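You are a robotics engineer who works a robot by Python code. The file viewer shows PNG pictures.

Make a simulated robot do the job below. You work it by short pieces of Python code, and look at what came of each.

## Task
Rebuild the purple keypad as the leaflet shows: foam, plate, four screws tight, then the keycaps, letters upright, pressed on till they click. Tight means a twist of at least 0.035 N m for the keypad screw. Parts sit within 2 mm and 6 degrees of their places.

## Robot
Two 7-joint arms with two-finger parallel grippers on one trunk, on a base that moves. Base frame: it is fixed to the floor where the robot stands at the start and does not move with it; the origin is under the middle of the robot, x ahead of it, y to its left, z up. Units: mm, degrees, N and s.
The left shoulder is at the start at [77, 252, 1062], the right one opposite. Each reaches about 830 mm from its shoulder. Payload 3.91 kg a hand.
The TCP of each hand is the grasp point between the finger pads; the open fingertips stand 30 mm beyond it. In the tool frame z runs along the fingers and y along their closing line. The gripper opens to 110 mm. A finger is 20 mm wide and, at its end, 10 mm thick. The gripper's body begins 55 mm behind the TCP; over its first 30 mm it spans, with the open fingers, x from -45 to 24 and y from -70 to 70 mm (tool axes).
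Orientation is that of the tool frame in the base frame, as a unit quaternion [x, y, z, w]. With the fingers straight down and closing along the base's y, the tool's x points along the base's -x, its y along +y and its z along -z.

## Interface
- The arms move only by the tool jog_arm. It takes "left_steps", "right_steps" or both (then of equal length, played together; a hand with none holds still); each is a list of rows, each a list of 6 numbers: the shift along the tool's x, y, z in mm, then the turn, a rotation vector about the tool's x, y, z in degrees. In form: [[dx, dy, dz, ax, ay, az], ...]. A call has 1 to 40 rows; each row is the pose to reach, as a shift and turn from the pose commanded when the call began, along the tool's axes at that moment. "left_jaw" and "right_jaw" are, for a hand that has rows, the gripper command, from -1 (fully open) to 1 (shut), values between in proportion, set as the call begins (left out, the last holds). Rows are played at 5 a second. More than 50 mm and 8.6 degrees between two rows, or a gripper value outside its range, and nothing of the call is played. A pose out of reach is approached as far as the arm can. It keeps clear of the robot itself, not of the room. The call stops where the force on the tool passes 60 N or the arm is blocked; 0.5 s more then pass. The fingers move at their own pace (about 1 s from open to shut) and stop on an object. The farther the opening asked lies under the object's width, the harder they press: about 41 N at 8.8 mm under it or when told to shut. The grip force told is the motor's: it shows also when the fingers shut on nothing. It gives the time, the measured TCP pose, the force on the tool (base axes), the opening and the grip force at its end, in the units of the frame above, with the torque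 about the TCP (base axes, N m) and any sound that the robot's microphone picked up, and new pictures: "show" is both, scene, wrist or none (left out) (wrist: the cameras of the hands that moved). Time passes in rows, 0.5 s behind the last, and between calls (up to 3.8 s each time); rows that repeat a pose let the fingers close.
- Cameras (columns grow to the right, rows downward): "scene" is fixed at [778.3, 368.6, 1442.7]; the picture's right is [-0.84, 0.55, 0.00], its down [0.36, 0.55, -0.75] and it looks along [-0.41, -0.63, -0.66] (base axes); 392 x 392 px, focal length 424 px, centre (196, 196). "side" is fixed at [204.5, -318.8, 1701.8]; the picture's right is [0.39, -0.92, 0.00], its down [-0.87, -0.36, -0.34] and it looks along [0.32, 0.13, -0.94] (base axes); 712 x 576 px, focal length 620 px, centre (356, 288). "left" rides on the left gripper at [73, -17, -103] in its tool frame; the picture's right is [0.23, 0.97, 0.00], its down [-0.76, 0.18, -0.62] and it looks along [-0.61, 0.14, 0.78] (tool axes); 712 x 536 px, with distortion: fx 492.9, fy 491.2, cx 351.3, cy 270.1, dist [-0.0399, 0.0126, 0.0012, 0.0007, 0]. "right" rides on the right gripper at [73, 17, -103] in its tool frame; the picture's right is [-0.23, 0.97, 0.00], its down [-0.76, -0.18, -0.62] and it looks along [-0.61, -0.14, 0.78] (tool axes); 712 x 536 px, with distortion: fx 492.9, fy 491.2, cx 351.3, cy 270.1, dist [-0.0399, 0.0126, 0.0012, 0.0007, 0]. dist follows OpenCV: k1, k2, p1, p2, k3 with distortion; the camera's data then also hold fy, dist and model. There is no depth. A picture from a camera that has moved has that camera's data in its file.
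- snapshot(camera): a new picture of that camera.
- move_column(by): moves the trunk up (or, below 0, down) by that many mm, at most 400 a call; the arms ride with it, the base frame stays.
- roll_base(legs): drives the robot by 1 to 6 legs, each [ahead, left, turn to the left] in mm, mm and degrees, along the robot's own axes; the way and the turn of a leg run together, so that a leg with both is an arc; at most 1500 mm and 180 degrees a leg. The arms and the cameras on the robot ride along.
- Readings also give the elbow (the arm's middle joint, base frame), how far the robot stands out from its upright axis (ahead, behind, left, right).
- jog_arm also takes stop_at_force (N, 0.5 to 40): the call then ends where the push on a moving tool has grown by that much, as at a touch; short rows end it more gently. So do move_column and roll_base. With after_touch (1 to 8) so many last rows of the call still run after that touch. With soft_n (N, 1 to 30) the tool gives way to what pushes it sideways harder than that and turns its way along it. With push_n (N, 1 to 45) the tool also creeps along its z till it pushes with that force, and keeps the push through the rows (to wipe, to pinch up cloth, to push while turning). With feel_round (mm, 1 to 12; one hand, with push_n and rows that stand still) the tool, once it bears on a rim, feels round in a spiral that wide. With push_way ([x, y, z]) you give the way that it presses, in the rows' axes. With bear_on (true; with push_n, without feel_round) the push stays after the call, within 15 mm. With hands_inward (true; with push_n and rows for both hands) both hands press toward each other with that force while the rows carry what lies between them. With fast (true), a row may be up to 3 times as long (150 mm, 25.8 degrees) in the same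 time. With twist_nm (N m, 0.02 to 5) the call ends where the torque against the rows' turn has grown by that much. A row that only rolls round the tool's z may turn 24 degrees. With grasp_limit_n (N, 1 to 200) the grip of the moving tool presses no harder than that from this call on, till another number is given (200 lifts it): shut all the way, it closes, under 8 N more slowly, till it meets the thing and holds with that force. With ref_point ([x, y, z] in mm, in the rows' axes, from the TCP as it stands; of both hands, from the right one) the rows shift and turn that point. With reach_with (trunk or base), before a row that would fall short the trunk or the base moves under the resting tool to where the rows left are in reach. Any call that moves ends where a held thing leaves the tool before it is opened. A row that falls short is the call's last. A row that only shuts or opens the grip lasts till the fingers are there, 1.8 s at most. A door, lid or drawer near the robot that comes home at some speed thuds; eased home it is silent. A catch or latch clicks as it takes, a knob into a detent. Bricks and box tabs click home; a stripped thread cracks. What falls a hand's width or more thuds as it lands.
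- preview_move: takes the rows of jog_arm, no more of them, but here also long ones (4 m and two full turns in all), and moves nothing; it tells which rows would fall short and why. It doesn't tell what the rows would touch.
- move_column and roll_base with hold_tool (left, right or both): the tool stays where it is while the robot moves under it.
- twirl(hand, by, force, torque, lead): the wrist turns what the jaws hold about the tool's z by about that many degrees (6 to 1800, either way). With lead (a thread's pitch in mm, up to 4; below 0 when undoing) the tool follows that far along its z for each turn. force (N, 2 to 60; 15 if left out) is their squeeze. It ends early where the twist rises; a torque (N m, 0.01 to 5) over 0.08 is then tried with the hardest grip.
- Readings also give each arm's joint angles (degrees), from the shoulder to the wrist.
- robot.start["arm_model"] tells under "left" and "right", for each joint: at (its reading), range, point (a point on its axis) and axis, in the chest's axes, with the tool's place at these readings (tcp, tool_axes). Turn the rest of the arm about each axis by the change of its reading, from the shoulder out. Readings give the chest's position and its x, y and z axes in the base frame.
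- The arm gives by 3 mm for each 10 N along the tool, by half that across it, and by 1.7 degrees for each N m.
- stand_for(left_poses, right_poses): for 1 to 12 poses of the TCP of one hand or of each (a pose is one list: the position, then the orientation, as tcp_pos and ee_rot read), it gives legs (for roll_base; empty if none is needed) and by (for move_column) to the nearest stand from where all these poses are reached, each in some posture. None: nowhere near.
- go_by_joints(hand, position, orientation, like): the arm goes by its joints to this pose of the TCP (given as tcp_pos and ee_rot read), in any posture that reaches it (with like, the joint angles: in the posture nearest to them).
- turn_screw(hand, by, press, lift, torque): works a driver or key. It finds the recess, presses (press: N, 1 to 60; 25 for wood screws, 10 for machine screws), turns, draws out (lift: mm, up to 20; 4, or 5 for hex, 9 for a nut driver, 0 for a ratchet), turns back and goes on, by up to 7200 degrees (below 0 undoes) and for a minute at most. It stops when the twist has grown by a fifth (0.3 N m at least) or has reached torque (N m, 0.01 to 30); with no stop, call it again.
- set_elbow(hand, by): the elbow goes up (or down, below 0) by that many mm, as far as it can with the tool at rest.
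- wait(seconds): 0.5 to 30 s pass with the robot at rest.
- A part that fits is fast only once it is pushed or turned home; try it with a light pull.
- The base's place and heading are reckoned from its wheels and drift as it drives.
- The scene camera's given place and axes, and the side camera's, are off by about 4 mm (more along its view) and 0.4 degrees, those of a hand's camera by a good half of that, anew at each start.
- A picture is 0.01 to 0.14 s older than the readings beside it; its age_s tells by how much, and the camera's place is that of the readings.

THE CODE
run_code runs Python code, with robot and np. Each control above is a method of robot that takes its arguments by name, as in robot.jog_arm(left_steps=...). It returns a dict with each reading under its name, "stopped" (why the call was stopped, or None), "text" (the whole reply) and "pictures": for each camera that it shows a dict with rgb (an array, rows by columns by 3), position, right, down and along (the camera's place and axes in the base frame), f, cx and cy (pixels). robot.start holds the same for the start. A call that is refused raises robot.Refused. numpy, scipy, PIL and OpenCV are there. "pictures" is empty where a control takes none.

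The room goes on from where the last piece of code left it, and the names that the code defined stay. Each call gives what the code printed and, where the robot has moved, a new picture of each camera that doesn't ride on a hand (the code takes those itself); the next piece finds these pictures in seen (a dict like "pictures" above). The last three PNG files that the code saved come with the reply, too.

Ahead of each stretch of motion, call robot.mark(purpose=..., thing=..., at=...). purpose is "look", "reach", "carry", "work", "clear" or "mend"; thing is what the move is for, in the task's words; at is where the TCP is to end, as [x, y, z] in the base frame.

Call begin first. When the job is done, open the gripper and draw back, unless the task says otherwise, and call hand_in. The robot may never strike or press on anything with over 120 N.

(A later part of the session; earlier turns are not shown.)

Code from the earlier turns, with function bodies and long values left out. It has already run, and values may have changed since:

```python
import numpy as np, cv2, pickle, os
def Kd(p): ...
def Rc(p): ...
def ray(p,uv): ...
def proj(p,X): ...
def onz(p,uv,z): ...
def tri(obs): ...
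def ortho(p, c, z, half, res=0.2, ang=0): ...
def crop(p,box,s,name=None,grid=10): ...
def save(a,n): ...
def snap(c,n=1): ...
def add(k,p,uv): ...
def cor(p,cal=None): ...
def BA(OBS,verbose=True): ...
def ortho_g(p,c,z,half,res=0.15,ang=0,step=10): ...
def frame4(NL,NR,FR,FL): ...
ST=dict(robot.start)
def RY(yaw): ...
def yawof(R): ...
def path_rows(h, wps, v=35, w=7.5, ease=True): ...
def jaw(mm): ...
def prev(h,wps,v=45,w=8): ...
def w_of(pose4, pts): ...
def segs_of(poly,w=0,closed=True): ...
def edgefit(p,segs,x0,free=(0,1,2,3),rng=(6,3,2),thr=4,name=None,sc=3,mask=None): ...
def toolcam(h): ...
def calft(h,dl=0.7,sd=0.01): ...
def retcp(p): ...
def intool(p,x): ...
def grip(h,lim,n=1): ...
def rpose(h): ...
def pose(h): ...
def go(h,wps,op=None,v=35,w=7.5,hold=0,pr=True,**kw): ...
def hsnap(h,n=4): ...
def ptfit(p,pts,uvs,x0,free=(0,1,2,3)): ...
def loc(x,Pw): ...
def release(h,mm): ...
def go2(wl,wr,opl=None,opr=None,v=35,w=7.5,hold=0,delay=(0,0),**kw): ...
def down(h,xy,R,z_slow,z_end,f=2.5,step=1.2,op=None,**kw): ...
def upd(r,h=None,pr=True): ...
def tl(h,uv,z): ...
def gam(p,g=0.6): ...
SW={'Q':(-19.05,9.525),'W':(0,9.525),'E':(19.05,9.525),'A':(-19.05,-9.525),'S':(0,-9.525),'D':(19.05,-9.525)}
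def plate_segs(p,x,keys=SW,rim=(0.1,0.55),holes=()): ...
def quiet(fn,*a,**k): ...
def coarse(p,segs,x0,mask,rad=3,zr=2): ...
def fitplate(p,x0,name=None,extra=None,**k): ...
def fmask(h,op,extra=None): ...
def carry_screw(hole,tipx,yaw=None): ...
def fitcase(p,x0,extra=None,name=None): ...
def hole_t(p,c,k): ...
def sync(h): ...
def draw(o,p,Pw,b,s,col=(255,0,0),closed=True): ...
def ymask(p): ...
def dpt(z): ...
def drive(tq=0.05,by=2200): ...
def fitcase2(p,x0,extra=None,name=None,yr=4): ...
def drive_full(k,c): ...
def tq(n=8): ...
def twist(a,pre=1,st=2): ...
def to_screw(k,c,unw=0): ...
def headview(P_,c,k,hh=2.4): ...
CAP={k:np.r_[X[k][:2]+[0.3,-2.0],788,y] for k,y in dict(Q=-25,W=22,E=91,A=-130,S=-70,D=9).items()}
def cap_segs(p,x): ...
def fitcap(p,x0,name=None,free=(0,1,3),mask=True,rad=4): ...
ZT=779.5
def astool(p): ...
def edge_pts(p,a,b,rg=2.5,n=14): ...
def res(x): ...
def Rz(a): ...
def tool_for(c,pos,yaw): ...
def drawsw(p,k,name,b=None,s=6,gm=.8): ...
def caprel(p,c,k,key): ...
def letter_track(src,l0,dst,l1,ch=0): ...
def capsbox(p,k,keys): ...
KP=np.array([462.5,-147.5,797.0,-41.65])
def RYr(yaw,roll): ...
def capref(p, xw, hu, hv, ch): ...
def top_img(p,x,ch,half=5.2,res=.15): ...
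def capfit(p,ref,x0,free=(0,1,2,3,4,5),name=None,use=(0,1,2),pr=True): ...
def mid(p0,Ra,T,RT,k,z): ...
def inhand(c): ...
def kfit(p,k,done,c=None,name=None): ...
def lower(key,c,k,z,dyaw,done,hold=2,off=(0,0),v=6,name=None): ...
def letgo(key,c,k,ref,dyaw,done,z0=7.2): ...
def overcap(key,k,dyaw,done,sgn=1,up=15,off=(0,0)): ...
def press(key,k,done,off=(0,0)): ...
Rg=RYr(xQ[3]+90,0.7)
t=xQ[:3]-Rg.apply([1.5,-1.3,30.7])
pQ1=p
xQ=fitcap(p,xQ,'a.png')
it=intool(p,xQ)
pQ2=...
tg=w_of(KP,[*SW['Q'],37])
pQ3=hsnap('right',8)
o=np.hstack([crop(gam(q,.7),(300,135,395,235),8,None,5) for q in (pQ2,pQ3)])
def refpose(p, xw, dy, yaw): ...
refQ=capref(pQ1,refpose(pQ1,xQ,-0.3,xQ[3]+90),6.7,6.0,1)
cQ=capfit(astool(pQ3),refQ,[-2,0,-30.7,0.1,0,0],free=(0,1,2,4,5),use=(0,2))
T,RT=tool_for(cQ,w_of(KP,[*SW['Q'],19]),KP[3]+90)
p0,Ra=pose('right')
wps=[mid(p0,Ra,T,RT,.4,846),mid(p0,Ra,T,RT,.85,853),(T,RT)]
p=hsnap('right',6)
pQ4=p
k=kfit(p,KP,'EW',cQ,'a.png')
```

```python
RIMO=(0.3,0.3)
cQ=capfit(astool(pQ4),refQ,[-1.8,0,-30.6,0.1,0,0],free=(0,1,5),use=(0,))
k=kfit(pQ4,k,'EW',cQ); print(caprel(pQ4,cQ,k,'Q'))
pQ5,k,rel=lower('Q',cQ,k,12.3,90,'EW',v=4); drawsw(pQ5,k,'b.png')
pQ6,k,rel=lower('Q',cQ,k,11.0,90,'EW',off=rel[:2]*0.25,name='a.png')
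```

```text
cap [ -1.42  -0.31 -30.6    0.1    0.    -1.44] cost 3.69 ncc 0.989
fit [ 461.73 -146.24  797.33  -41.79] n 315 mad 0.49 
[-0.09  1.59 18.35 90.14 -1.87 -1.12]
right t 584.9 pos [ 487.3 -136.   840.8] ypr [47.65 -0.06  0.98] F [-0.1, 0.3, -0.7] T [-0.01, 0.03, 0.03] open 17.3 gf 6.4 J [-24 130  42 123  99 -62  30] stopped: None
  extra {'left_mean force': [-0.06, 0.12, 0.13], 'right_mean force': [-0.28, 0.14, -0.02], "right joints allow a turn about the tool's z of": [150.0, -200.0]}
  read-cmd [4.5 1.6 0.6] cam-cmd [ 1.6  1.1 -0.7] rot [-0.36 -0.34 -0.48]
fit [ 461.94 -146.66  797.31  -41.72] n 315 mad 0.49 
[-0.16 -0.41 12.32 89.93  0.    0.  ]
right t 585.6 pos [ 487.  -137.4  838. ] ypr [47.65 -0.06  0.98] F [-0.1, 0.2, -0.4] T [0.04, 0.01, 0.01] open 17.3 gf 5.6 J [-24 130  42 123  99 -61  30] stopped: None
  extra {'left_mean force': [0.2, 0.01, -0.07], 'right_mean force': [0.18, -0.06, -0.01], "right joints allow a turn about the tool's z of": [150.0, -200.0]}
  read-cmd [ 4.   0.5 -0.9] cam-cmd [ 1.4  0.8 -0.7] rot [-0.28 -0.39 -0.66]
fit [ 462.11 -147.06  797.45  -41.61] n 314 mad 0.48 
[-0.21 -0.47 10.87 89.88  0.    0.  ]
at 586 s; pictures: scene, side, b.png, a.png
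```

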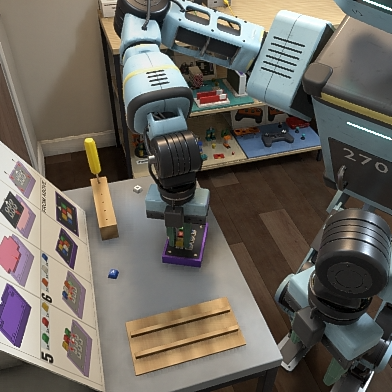

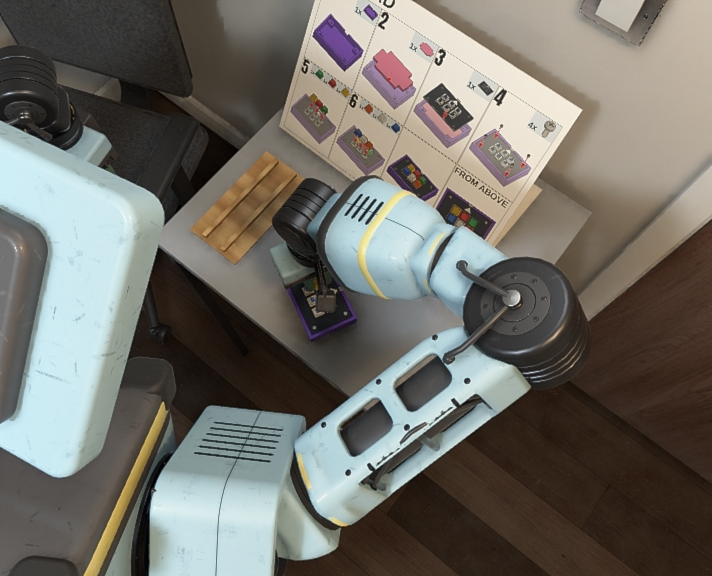

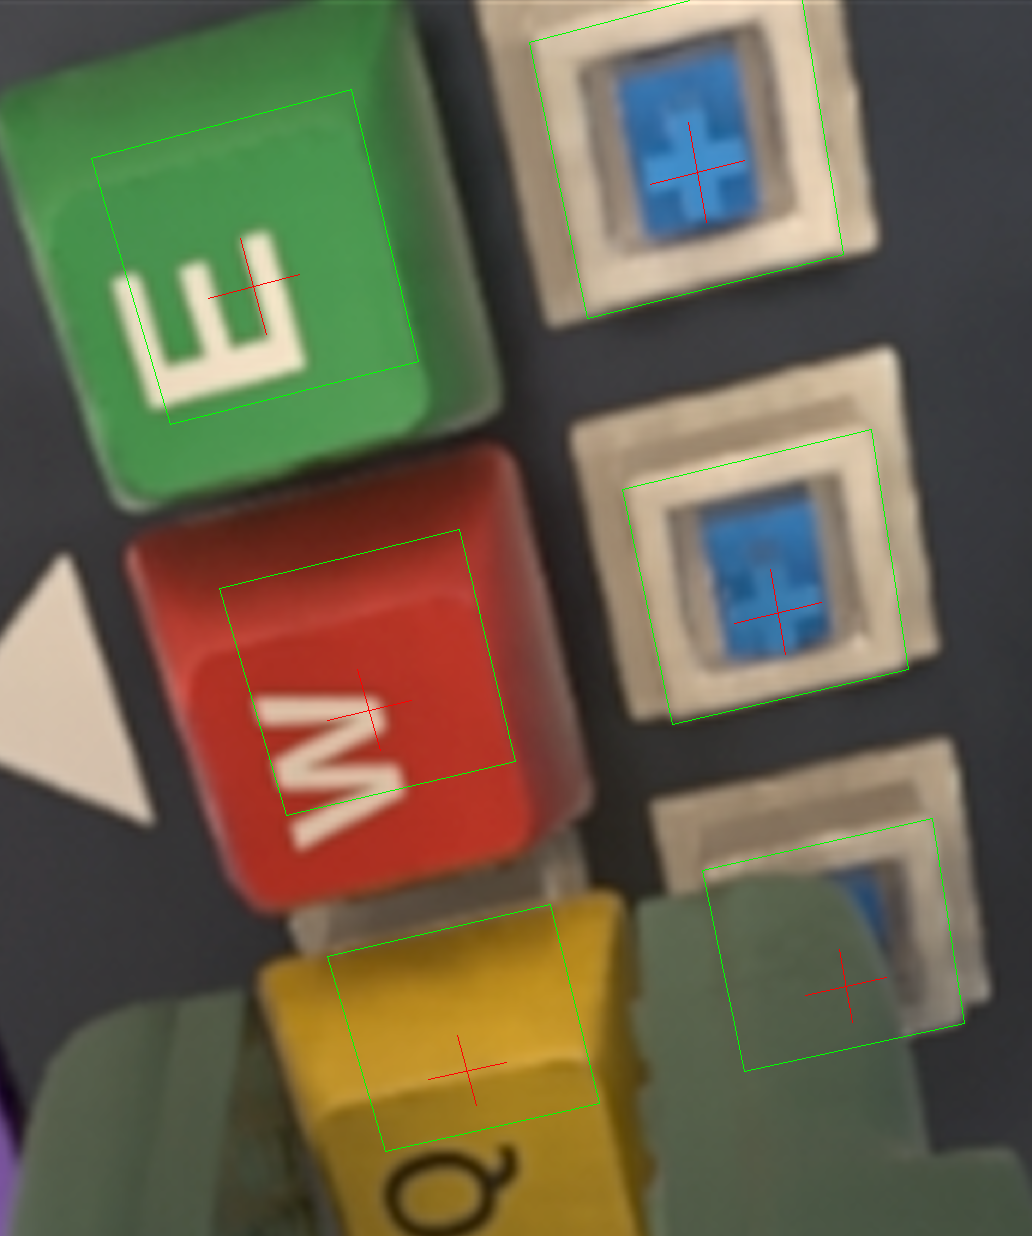

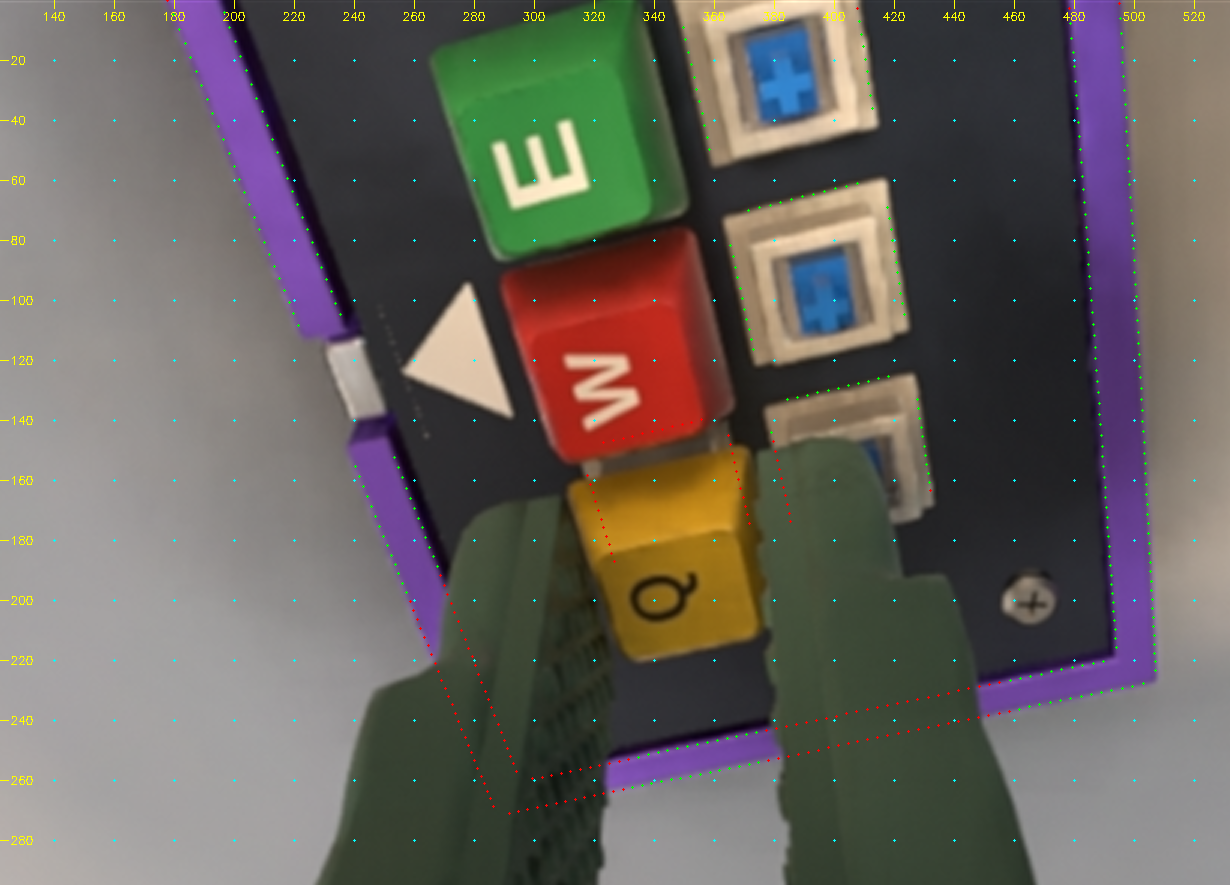

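```python
def letgo(key,c,k,ref,dyaw,done,z0=7.2,use=(1,)):
    release('right',21.3); p=hsnap('right',5); k=kfit(p,k,done+key,None,'a.png')
    x=capfit(p,ref,np.r_[w_of(k,[*SW[key],z0]),k[3]+dyaw],free=(0,1,3,5),use=use); rel=np.r_[loc(k,x[:3])[:2]-SW[key],x[3]-k[3]-dyaw,x[4:]]; print('rest',rel.round(2)); return p,k,rel
pQ7,k,rel=letgo('Q',cQ,k,refQ,90,'EW')
```

```text
right t 586.2 pos [ 487.  -137.4  837.9] ypr [47.65 -0.06  0.98] F [-0.1, 0.2, -0.4] T [-0.01, -0.01, 0.01] open 21.5 gf 0.1 J [-24 130  42 123  99 -61  30] stopped: None
  extra {'left_mean force': [-0.19, -0.17, 0.17], 'right_mean force': [-0.06, -0.34, -0.16], "right joints allow a turn about the tool's z of": [150.0, -200.0]}
  read-cmd [ 4.   0.5 -1. ] cam-cmd [ 1.4  0.8 -0.7] rot [-0.29 -0.39 -0.66]
fit [ 461.95 -147.23  797.62  -41.72] n 312 mad 0.4 
cap [ 482.07 -139.57  804.82   46.99    0.     -1.55] cost 1.28 ncc 0.994
rest [-0.05  0.39 -1.29  0.   -1.55]
at 586 s; pictures: scene, side, a.png
```

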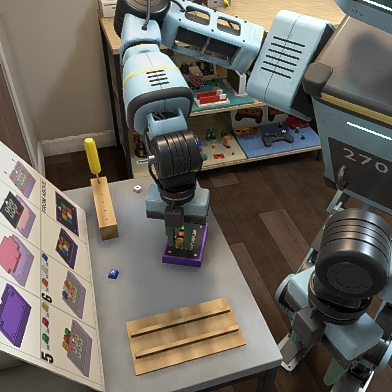

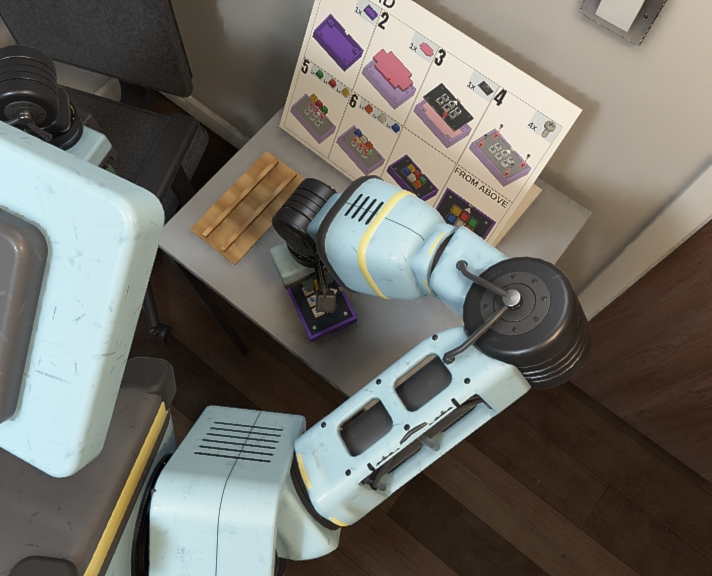

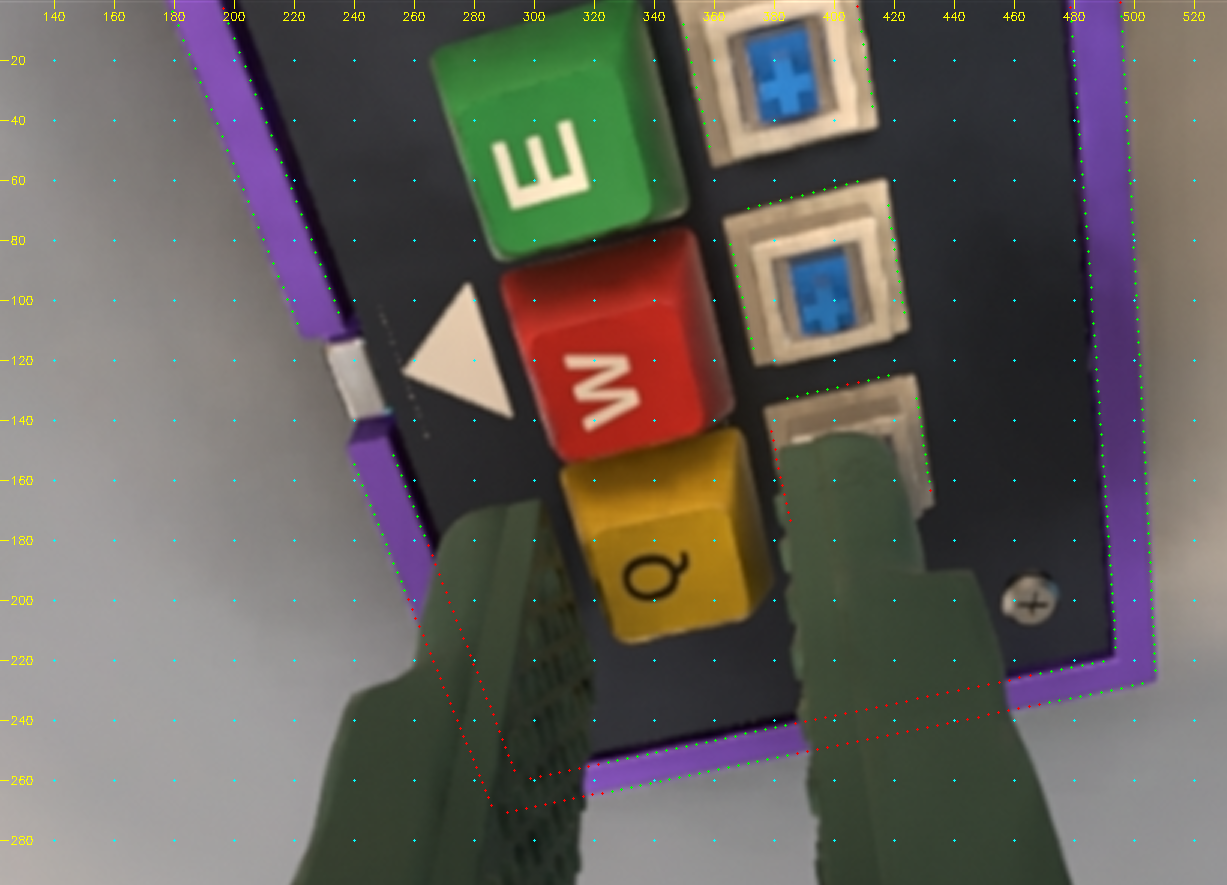

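```python
robot.mark(purpose='work',thing='yellow keycap',at=[float(v) for v in w_of(k,[*SW['Q'],43.6])])
def overlevel(key,k,dyaw,done,off=(0,0)):
    tp=w_of(k,[SW[key][0]+off[0],SW[key][1]+off[1],16.6+30.7])
    go('right',[(tp+[0,0,3.8],k[3]+dyaw)],v=5)
    p=hsnap('right',4); k=kfit(p,k,done+key,None,'b.png'); d=loc(k,p['tcp'])-[*SW[key],30.7]; print(d.round(2))
    assert d[2]>18 and np.hypot(*d[:2])<3.5
    release('right',2); return p,k
pQ8,k=overlevel('Q',k,90,'EW',off=(-1,0))
r=press('Q',k,'EW',off=(-1,0))
```

```text
right t 587.1 pos [ 484.7 -136.7  848.8] ypr [47.65 -0.3   0.12] F [0.3, -0.1, 0.6] T [0.01, 0.02, 0.02] open 21.5 gf 0.1 J [-23 129  43 124  99 -63  31] stopped: None
  extra {"right joints allow a turn about the tool's z of": [150.0, -200.0]}
  read-cmd [2.3 1.9 0.1] cam-cmd [ 2.8  0.7 -1.7] rot [ 0.28 -0.08 -0.87]
fit [ 462.58 -147.83  798.19  -41.52] n 304 mad 0.37 
[-1.   -0.8  19.83]
right t 587.7 pos [ 484.6 -136.5  848.7] ypr [47.65 -0.39 -0.55] F [0.1, -0.3, -0.8] T [-0.01, 0.0, 0.02] open 0.0 gf 28.3 J [-22 129  43 124  98 -63  31] stopped: None
  extra {'left_mean force': [-0.14, 0.21, -0.08], 'right_mean force': [0.02, 0.04, 0.03], "right joints allow a turn about the tool's z of": [150.0, -200.0]}
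right t 589.7 pos [ 487.3 -137.8  840. ] ypr [47.65 -0.39 -0.55] F [0.0, -2.3, 13.4] T [-0.09, 0.02, -0.01] open 0.0 gf 27.9 J [-23 130  42 124  97 -62  32] stopped: None
  extra {"right joints allow a turn about the tool's z of": [140.0, -200.0], 'heard': 'snap, click'}
  rows z [847.  845.7 844.4 843.1 841.8 840.5 839.2 837.9 836.6]
  read-cmd [4.3 1.3 3.4] cam-cmd [2.4 0.9 4.7] rot [-0.02 -0.62 -0.77]
fit [ 461.69 -147.18  793.38  -41.59] n 319 mad 0.39 
[-1.12  1.08 12.51]
at 590 s; pictures: scene, side, b.png, c.png
```

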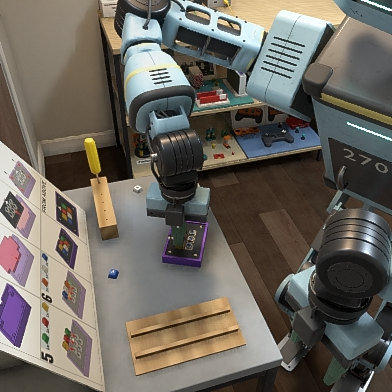

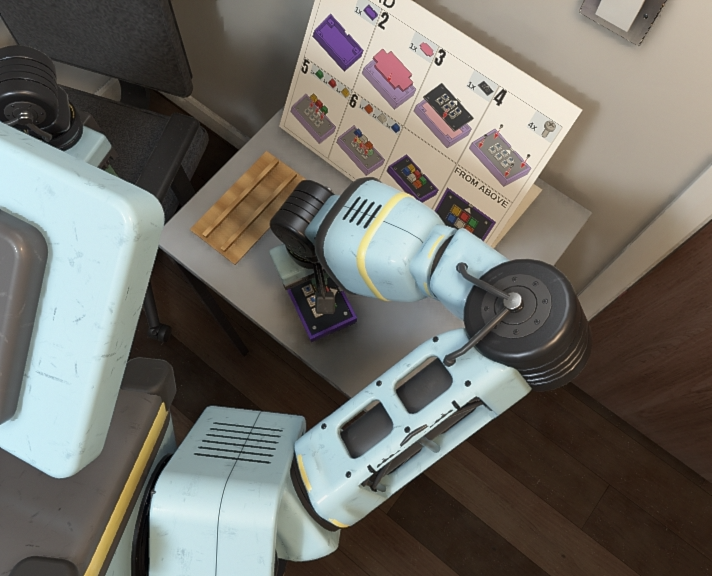

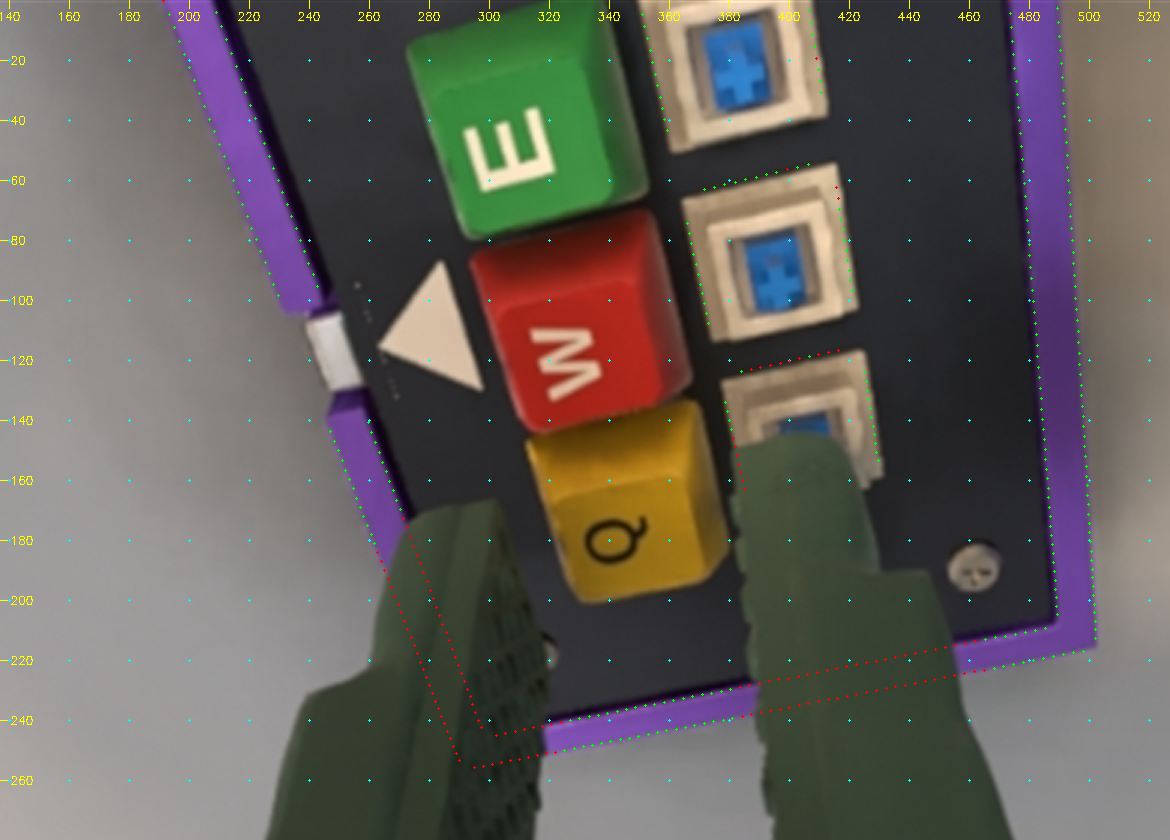

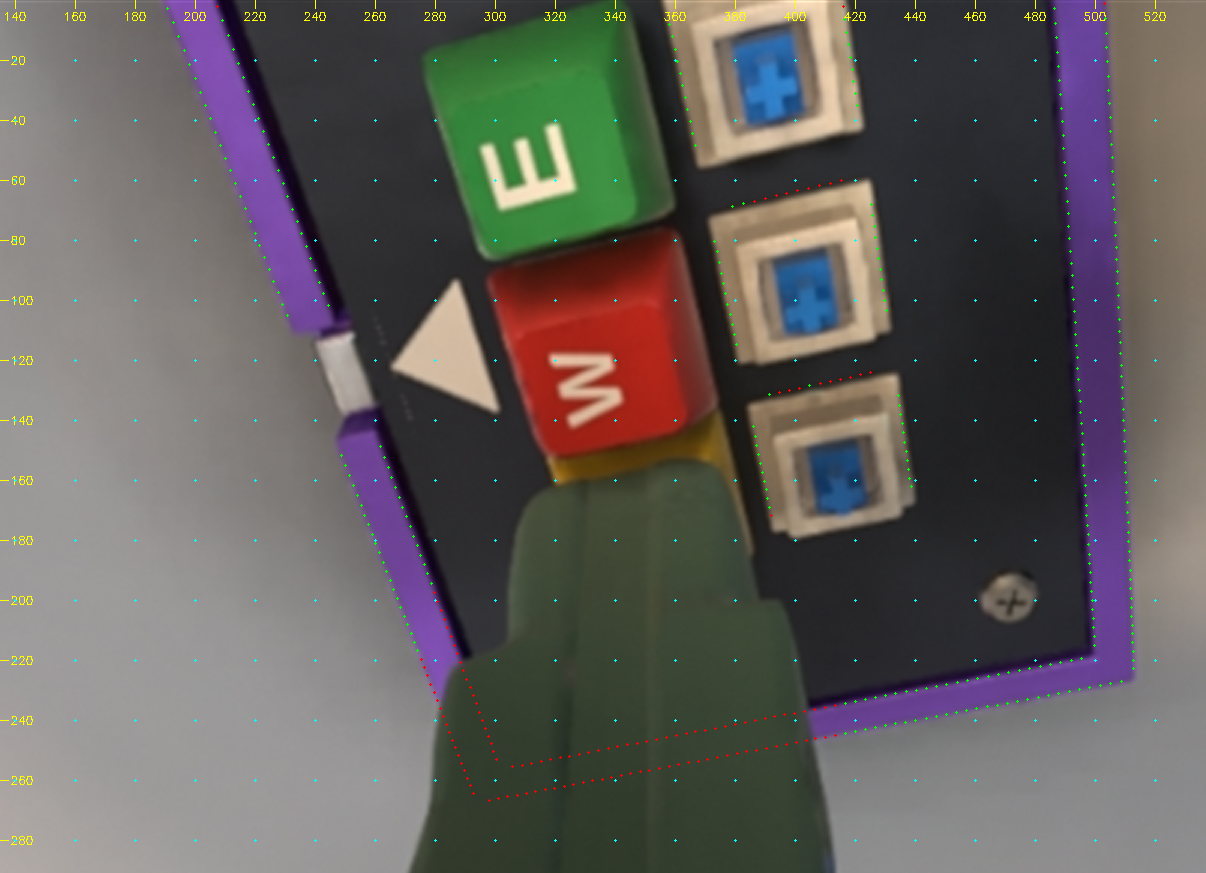

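```python
RIMO=(0.6,0.25); KP=np.array([462.0,-146.9,797.4,-41.7])
Aa=fitcap(pQ4,[624,-158,ZT,-130],'c.png',rad=8); print(Aa)
p0,Ra=pose('right'); A_=np.array(CAP['A'],float)-[3,-1,0,0]; print(A_)
Rg=RYr(50,0.6); T=np.r_[A_[:2],828]
wps=[(p0+[0,0,16],Ra),mid(p0,Ra,T,Rg,.35,858),mid(p0,Ra,T,Rg,.9,845),(T,Rg)]
prev('right',wps)
n=np.array([403,-128.]); n/=np.linalg.norm(n); print('to leaflet foot',(np.array([609,-353])-A_[:2])@n, [round(float(Rg.apply([x,y,0])[:2]@n)) for x in (-45,24) for y in (-60,-70)])
```

```text
fit [ 621.21 -158.53  779.5  -132.74] n 120 mad 0.05 seg [0.0, 0.0, 0.0, 0.0, 0.0, 0.0, 0.0, 0.6, 0.0, 0.4]
[ 621.20795654 -158.52972551  779.5        -132.73706586]
[ 623.28734409 -158.30713689  788.         -130.        ]
every row is in reach
to leaflet foot 45.31955936052954 [73, 82, 46, 56]
at 590 s; pictures: scene, side, c.png
```

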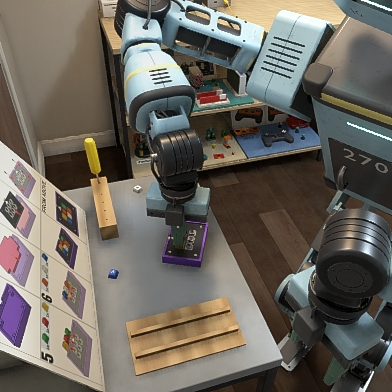

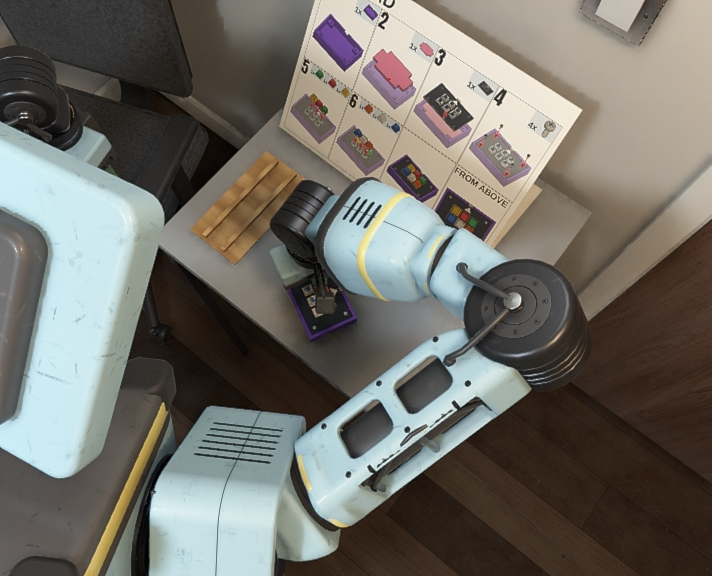

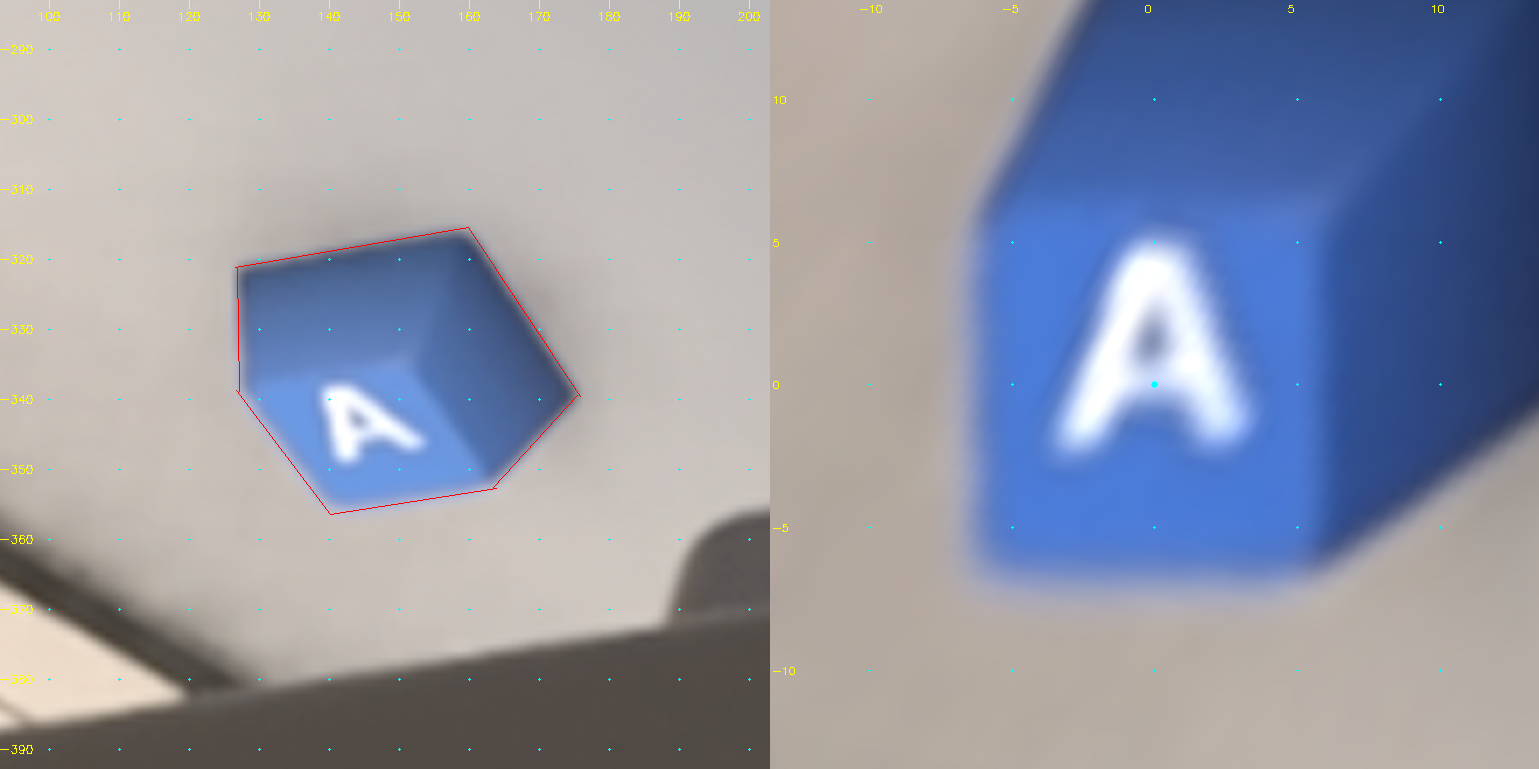

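```python
Rg=RYr(47.5,0.6); T=np.r_[622.5,-158,828]
wps=[(p0+[0,0,16],Ra),mid(p0,Ra,T,Rg,.35,858),mid(p0,Ra,T,Rg,.9,845),(T,Rg)]
robot.mark(purpose='reach',thing='blue keycap',at=[622.5,-158.,810.])
r=go('right',wps[:1],v=9)
r=go('right',wps[1:],op=27,hold=2)
p=hsnap('right',4); pA0=p; save(p['rgb'],'b.png')
xA=fitcap(p,[622,-158.5,ZT,-132.5],'a.png',rad=6); print(intool(p,xA))
```

```text
right t 590.6 pos [ 485.8 -138.3  850.5] ypr [47.65 -0.39 -0.55] F [-0.4, -0.4, -0.3] T [-0.04, 0.0, -0.01] open 0.0 gf 28.7 J [-22 129  43 124  99 -64  31] stopped: None
  extra {"right joints allow a turn about the tool's z of": [150.0, -200.0]}
right t 592.3 pos [ 625.7 -159.7  828.1] ypr [47.18 -0.3   0.12] F [0.3, -0.1, -0.1] T [-0.02, -0.03, -0.02] open 26.7 gf 0.0 J [-33 136  46  92 109 -64   5] stopped: None
  extra {'left_mean force': [-0.5, 0.22, 0.28], 'right_mean force': [0.35, -0.06, -0.67], "right joints allow a turn about the tool's z of": [170.0, -180.0]}
  read-cmd [ 3.2 -1.7  0.1] cam-cmd [ 3.1 -1.2 -1.8] rot [-0.15 -0.38 -0.33]
fit [ 621.31 -157.95  779.5  -132.3 ] n 146 mad 0.14 seg [0.0, 0.0, 0.0, -1.0, 0.1, 0.1, 0.1, 0.1, 0.1, 0.1, 0.1, -0.8]
[   0.76    0.4    48.51 -179.8 ]
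at 592 s; pictures: scene, side, b.png, a.png
```

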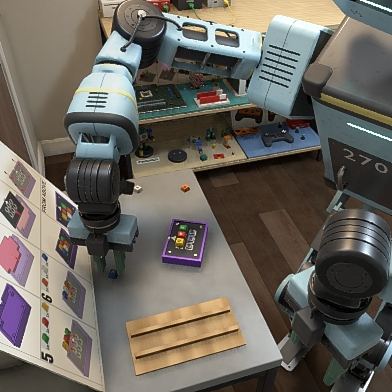

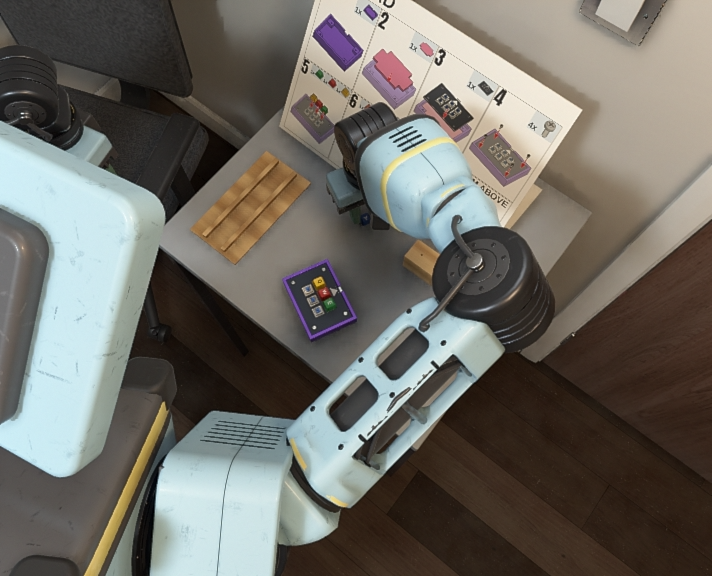

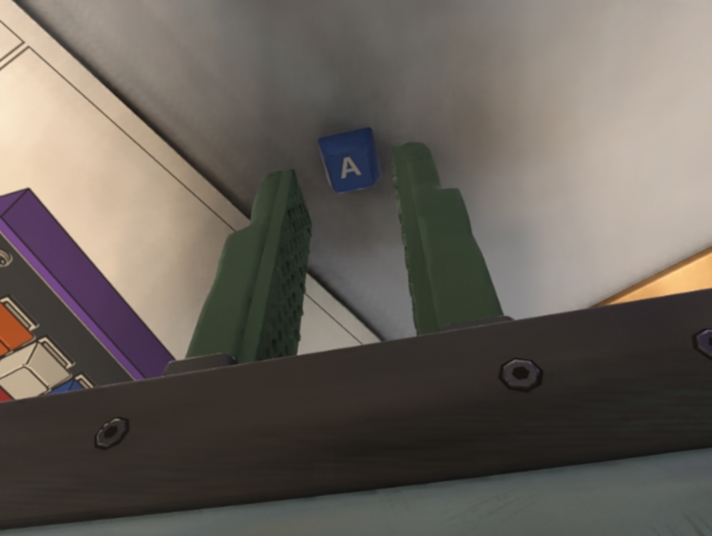

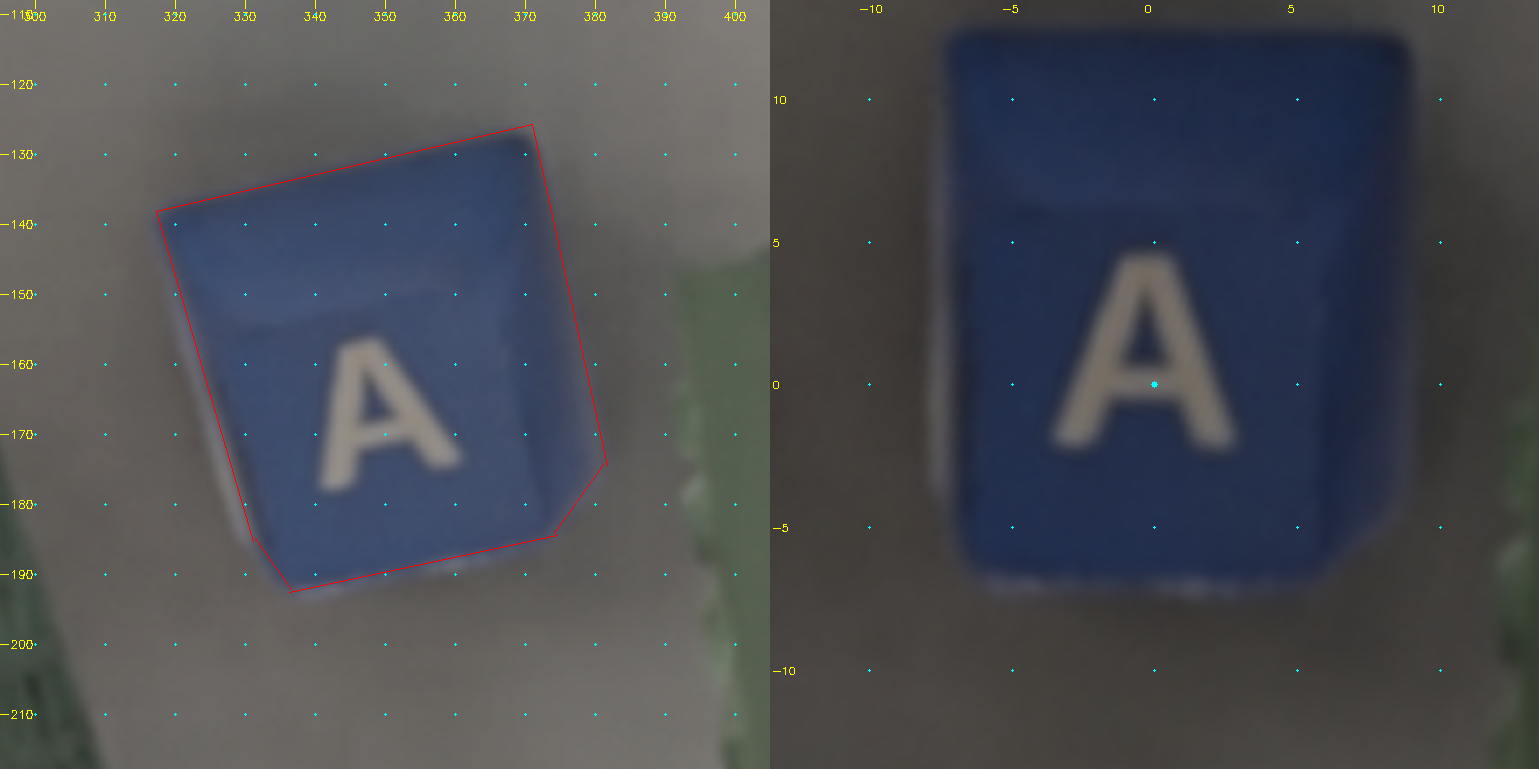

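```python
def pickdown(x,dyaw,off,roll=0.7,z=809.3):
    Rg=RYr(x[3]+dyaw,roll); t=x[:3]-Rg.apply([*off,30.7])
    r=down('right',t,Rg,z+3,z,f=6,step=1.0)
    p=hsnap('right',8); x=fitcap(p,x,'a.png'); it=intool(p,x); print(it); return r,p,x,it
r,pA1,xA,it=pickdown(xA,180,(1.5,-1.2))
if -3<it[1]<-0.4 and ST['right_force'][2]>0.6 and not r['stopped']:
    r=release('right',15.9); pA2=hsnap('right',3)
    robot.mark(purpose='carry',thing='blue keycap',at=[float(v) for v in w_of(KP,[*SW['A'],40])])
    p0,Ra=pose('right'); r=go('right',[(p0+[-2,0,8],Ra)],v=5,hold=1); pA3=hsnap('right',8)
    o=np.hstack([crop(gam(q,.6),(300,135,395,235),5.5,None,10) for q in (pA1,pA2,pA3)]); save(o,'b.png')
```

```text
right t 594.0 pos [ 626.4 -155.7  809.9] ypr [47.28 -0.12  0.57] F [1.5, 0.9, 1.8] T [0.02, -0.08, 0.02] open 26.7 gf 0.1 J [-35 136  45  91 108 -62   5] stopped: None
  extra {"right joints allow a turn about the tool's z of": [170.0, -180.0]}
  rows z [824.1 820.2 816.2 812.3 811.3 810.3 809.3]
  read-cmd [4.7 0.6 0.6] cam-cmd [ 3.3 -0.7  1.2] rot [ 0.21 -0.25 -0.5 ]
fit [ 621.06 -159.94  779.5  -132.65] n 131 mad 0.08 seg [-0.0, -0.0, -0.0, 0.6, 0.0, 0.0, 0.0, -0.0, -0.0, -0.0, 0.7, 0.7]
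[   3.14   -2.34   29.77 -180.35]
right t 594.6 pos [ 625.7 -156.1  811.2] ypr [47.28 -0.33  0.48] F [0.9, -0.5, 2.9] T [-0.06, -0.06, 0.03] open 17.1 gf 4.2 J [-35 136  45  91 108 -61   5] stopped: None
  extra {'left_mean force': [-0.07, 0.09, 0.01], 'right_mean force': [0.74, 0.1, 2.17], "right joints allow a turn about the tool's z of": [170.0, -180.0]}
  read-cmd [4.  0.2 1.9] cam-cmd [ 2.9 -1.1  0.9] rot [ 0.07 -0.3  -0.54]
right t 595.5 pos [ 624.7 -158.1  817.4] ypr [47.28 -0.28  0.63] F [-0.2, 0.0, 0.1] T [-0.01, 0.01, 0.0] open 17.1 gf 5.3 J [-34 136  45  92 108 -62   5] stopped: None
  extra {"right joints allow a turn about the tool's z of": [170.0, -180.0]}
  read-cmd [ 5.  -1.8  0.1] cam-cmd [ 2.9 -2.7  0.1] rot [ 0.14 -0.26 -0.59]
at 596 s; pictures: scene, side, a.png, b.png
```

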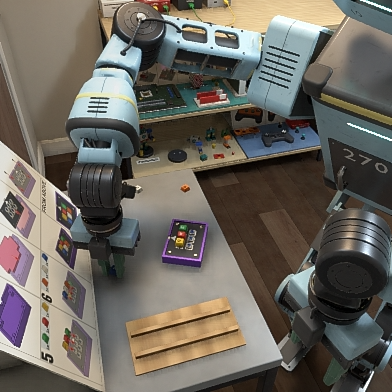

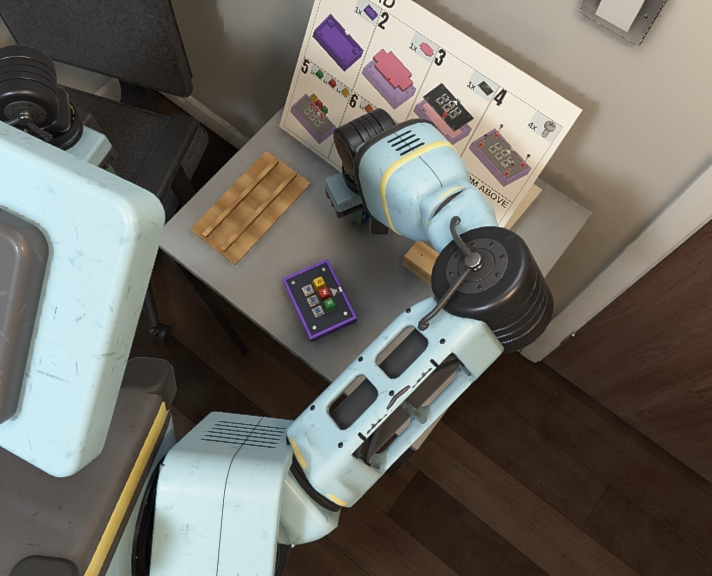

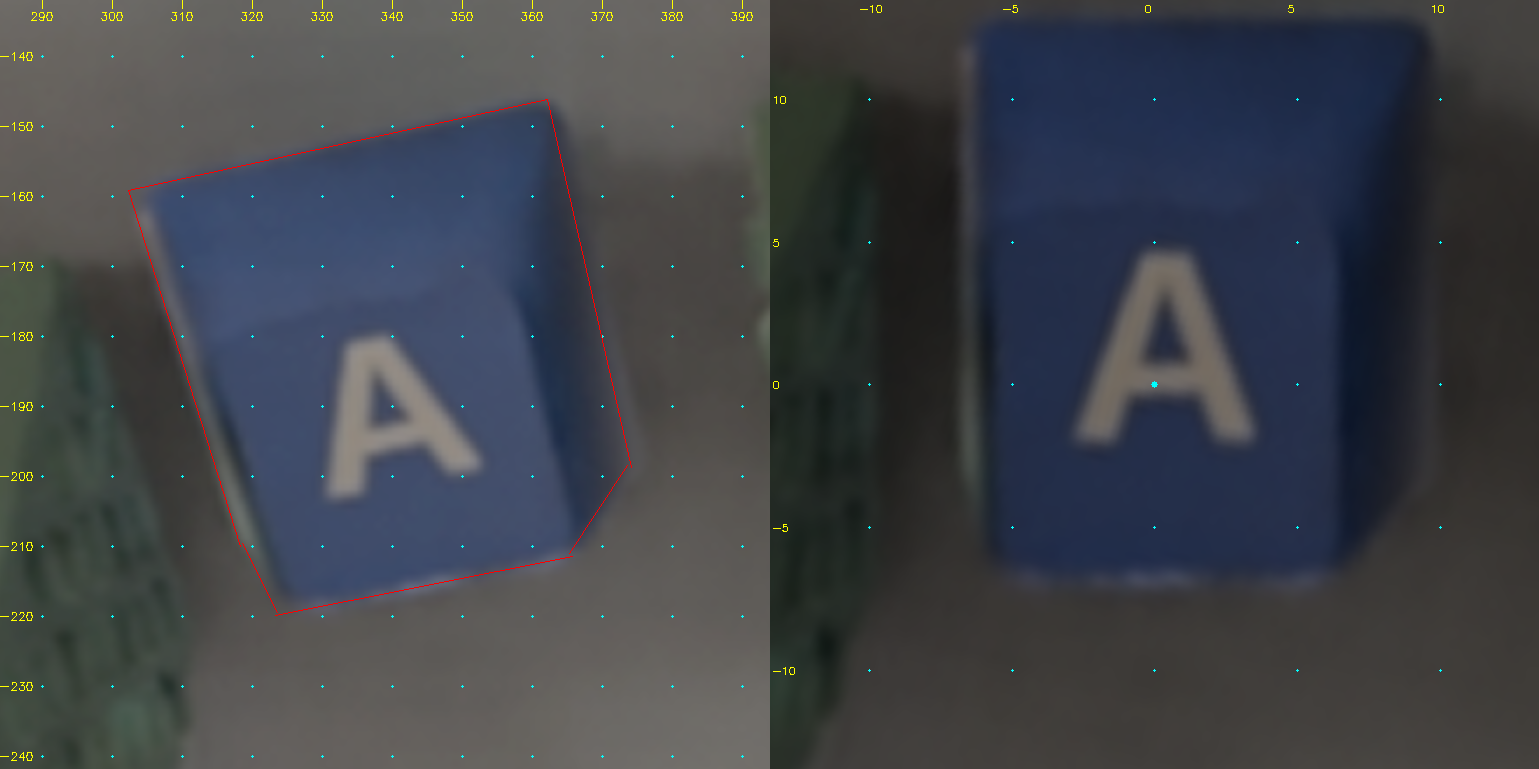

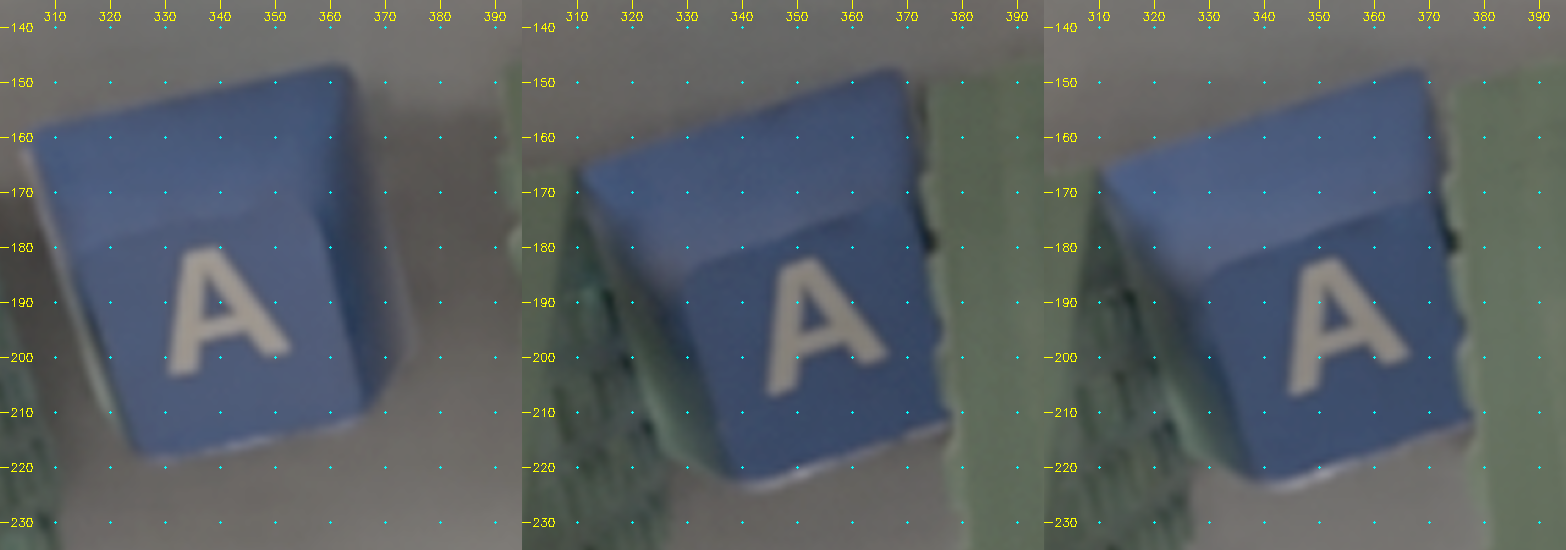

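```python
refA=capref(pA1,refpose(pA1,xA,0.4,xA[3]+180),6.2,6.5,0)
cA=capfit(astool(pA3),refA,[-2.5,-.3,-28.6,0.1,0,-14],free=(0,1,2,4,5),name='a.png')
cA2=capfit(astool(pA3),refA,[-2.5,-.3,-28.6,0.1,0,-14],free=(0,1,5),use=(0,))
T,RT=tool_for(cA,w_of(KP,[*SW['A'],24]),KP[3]+180); print(T,yawof(RT))
p0,Ra=pose('right')
wps=[mid(p0,Ra,T,RT,.35,853),mid(p0,Ra,T,RT,.85,862),(T,RT)]
prev('right',wps+[(T-[0,0,16],RT)])
```

```text
line [ 0.002 -8.736]
  line [-0.003 -6.49 ]
  line [-0.013  6.432]
cap [ -2.38  -0.45 -28.12   0.1   -0.17 -14.3 ] cost 1.16 ncc 0.997
cap [ -2.12  -0.43 -28.6    0.1    0.   -13.82] cost 1.0 ncc 0.997
[ 470.17599061 -119.94672945  848.76684283] [138.1821669   -0.14220738  14.29539226]
every row is in reach
at 596 s; pictures: scene, side, a.png
```

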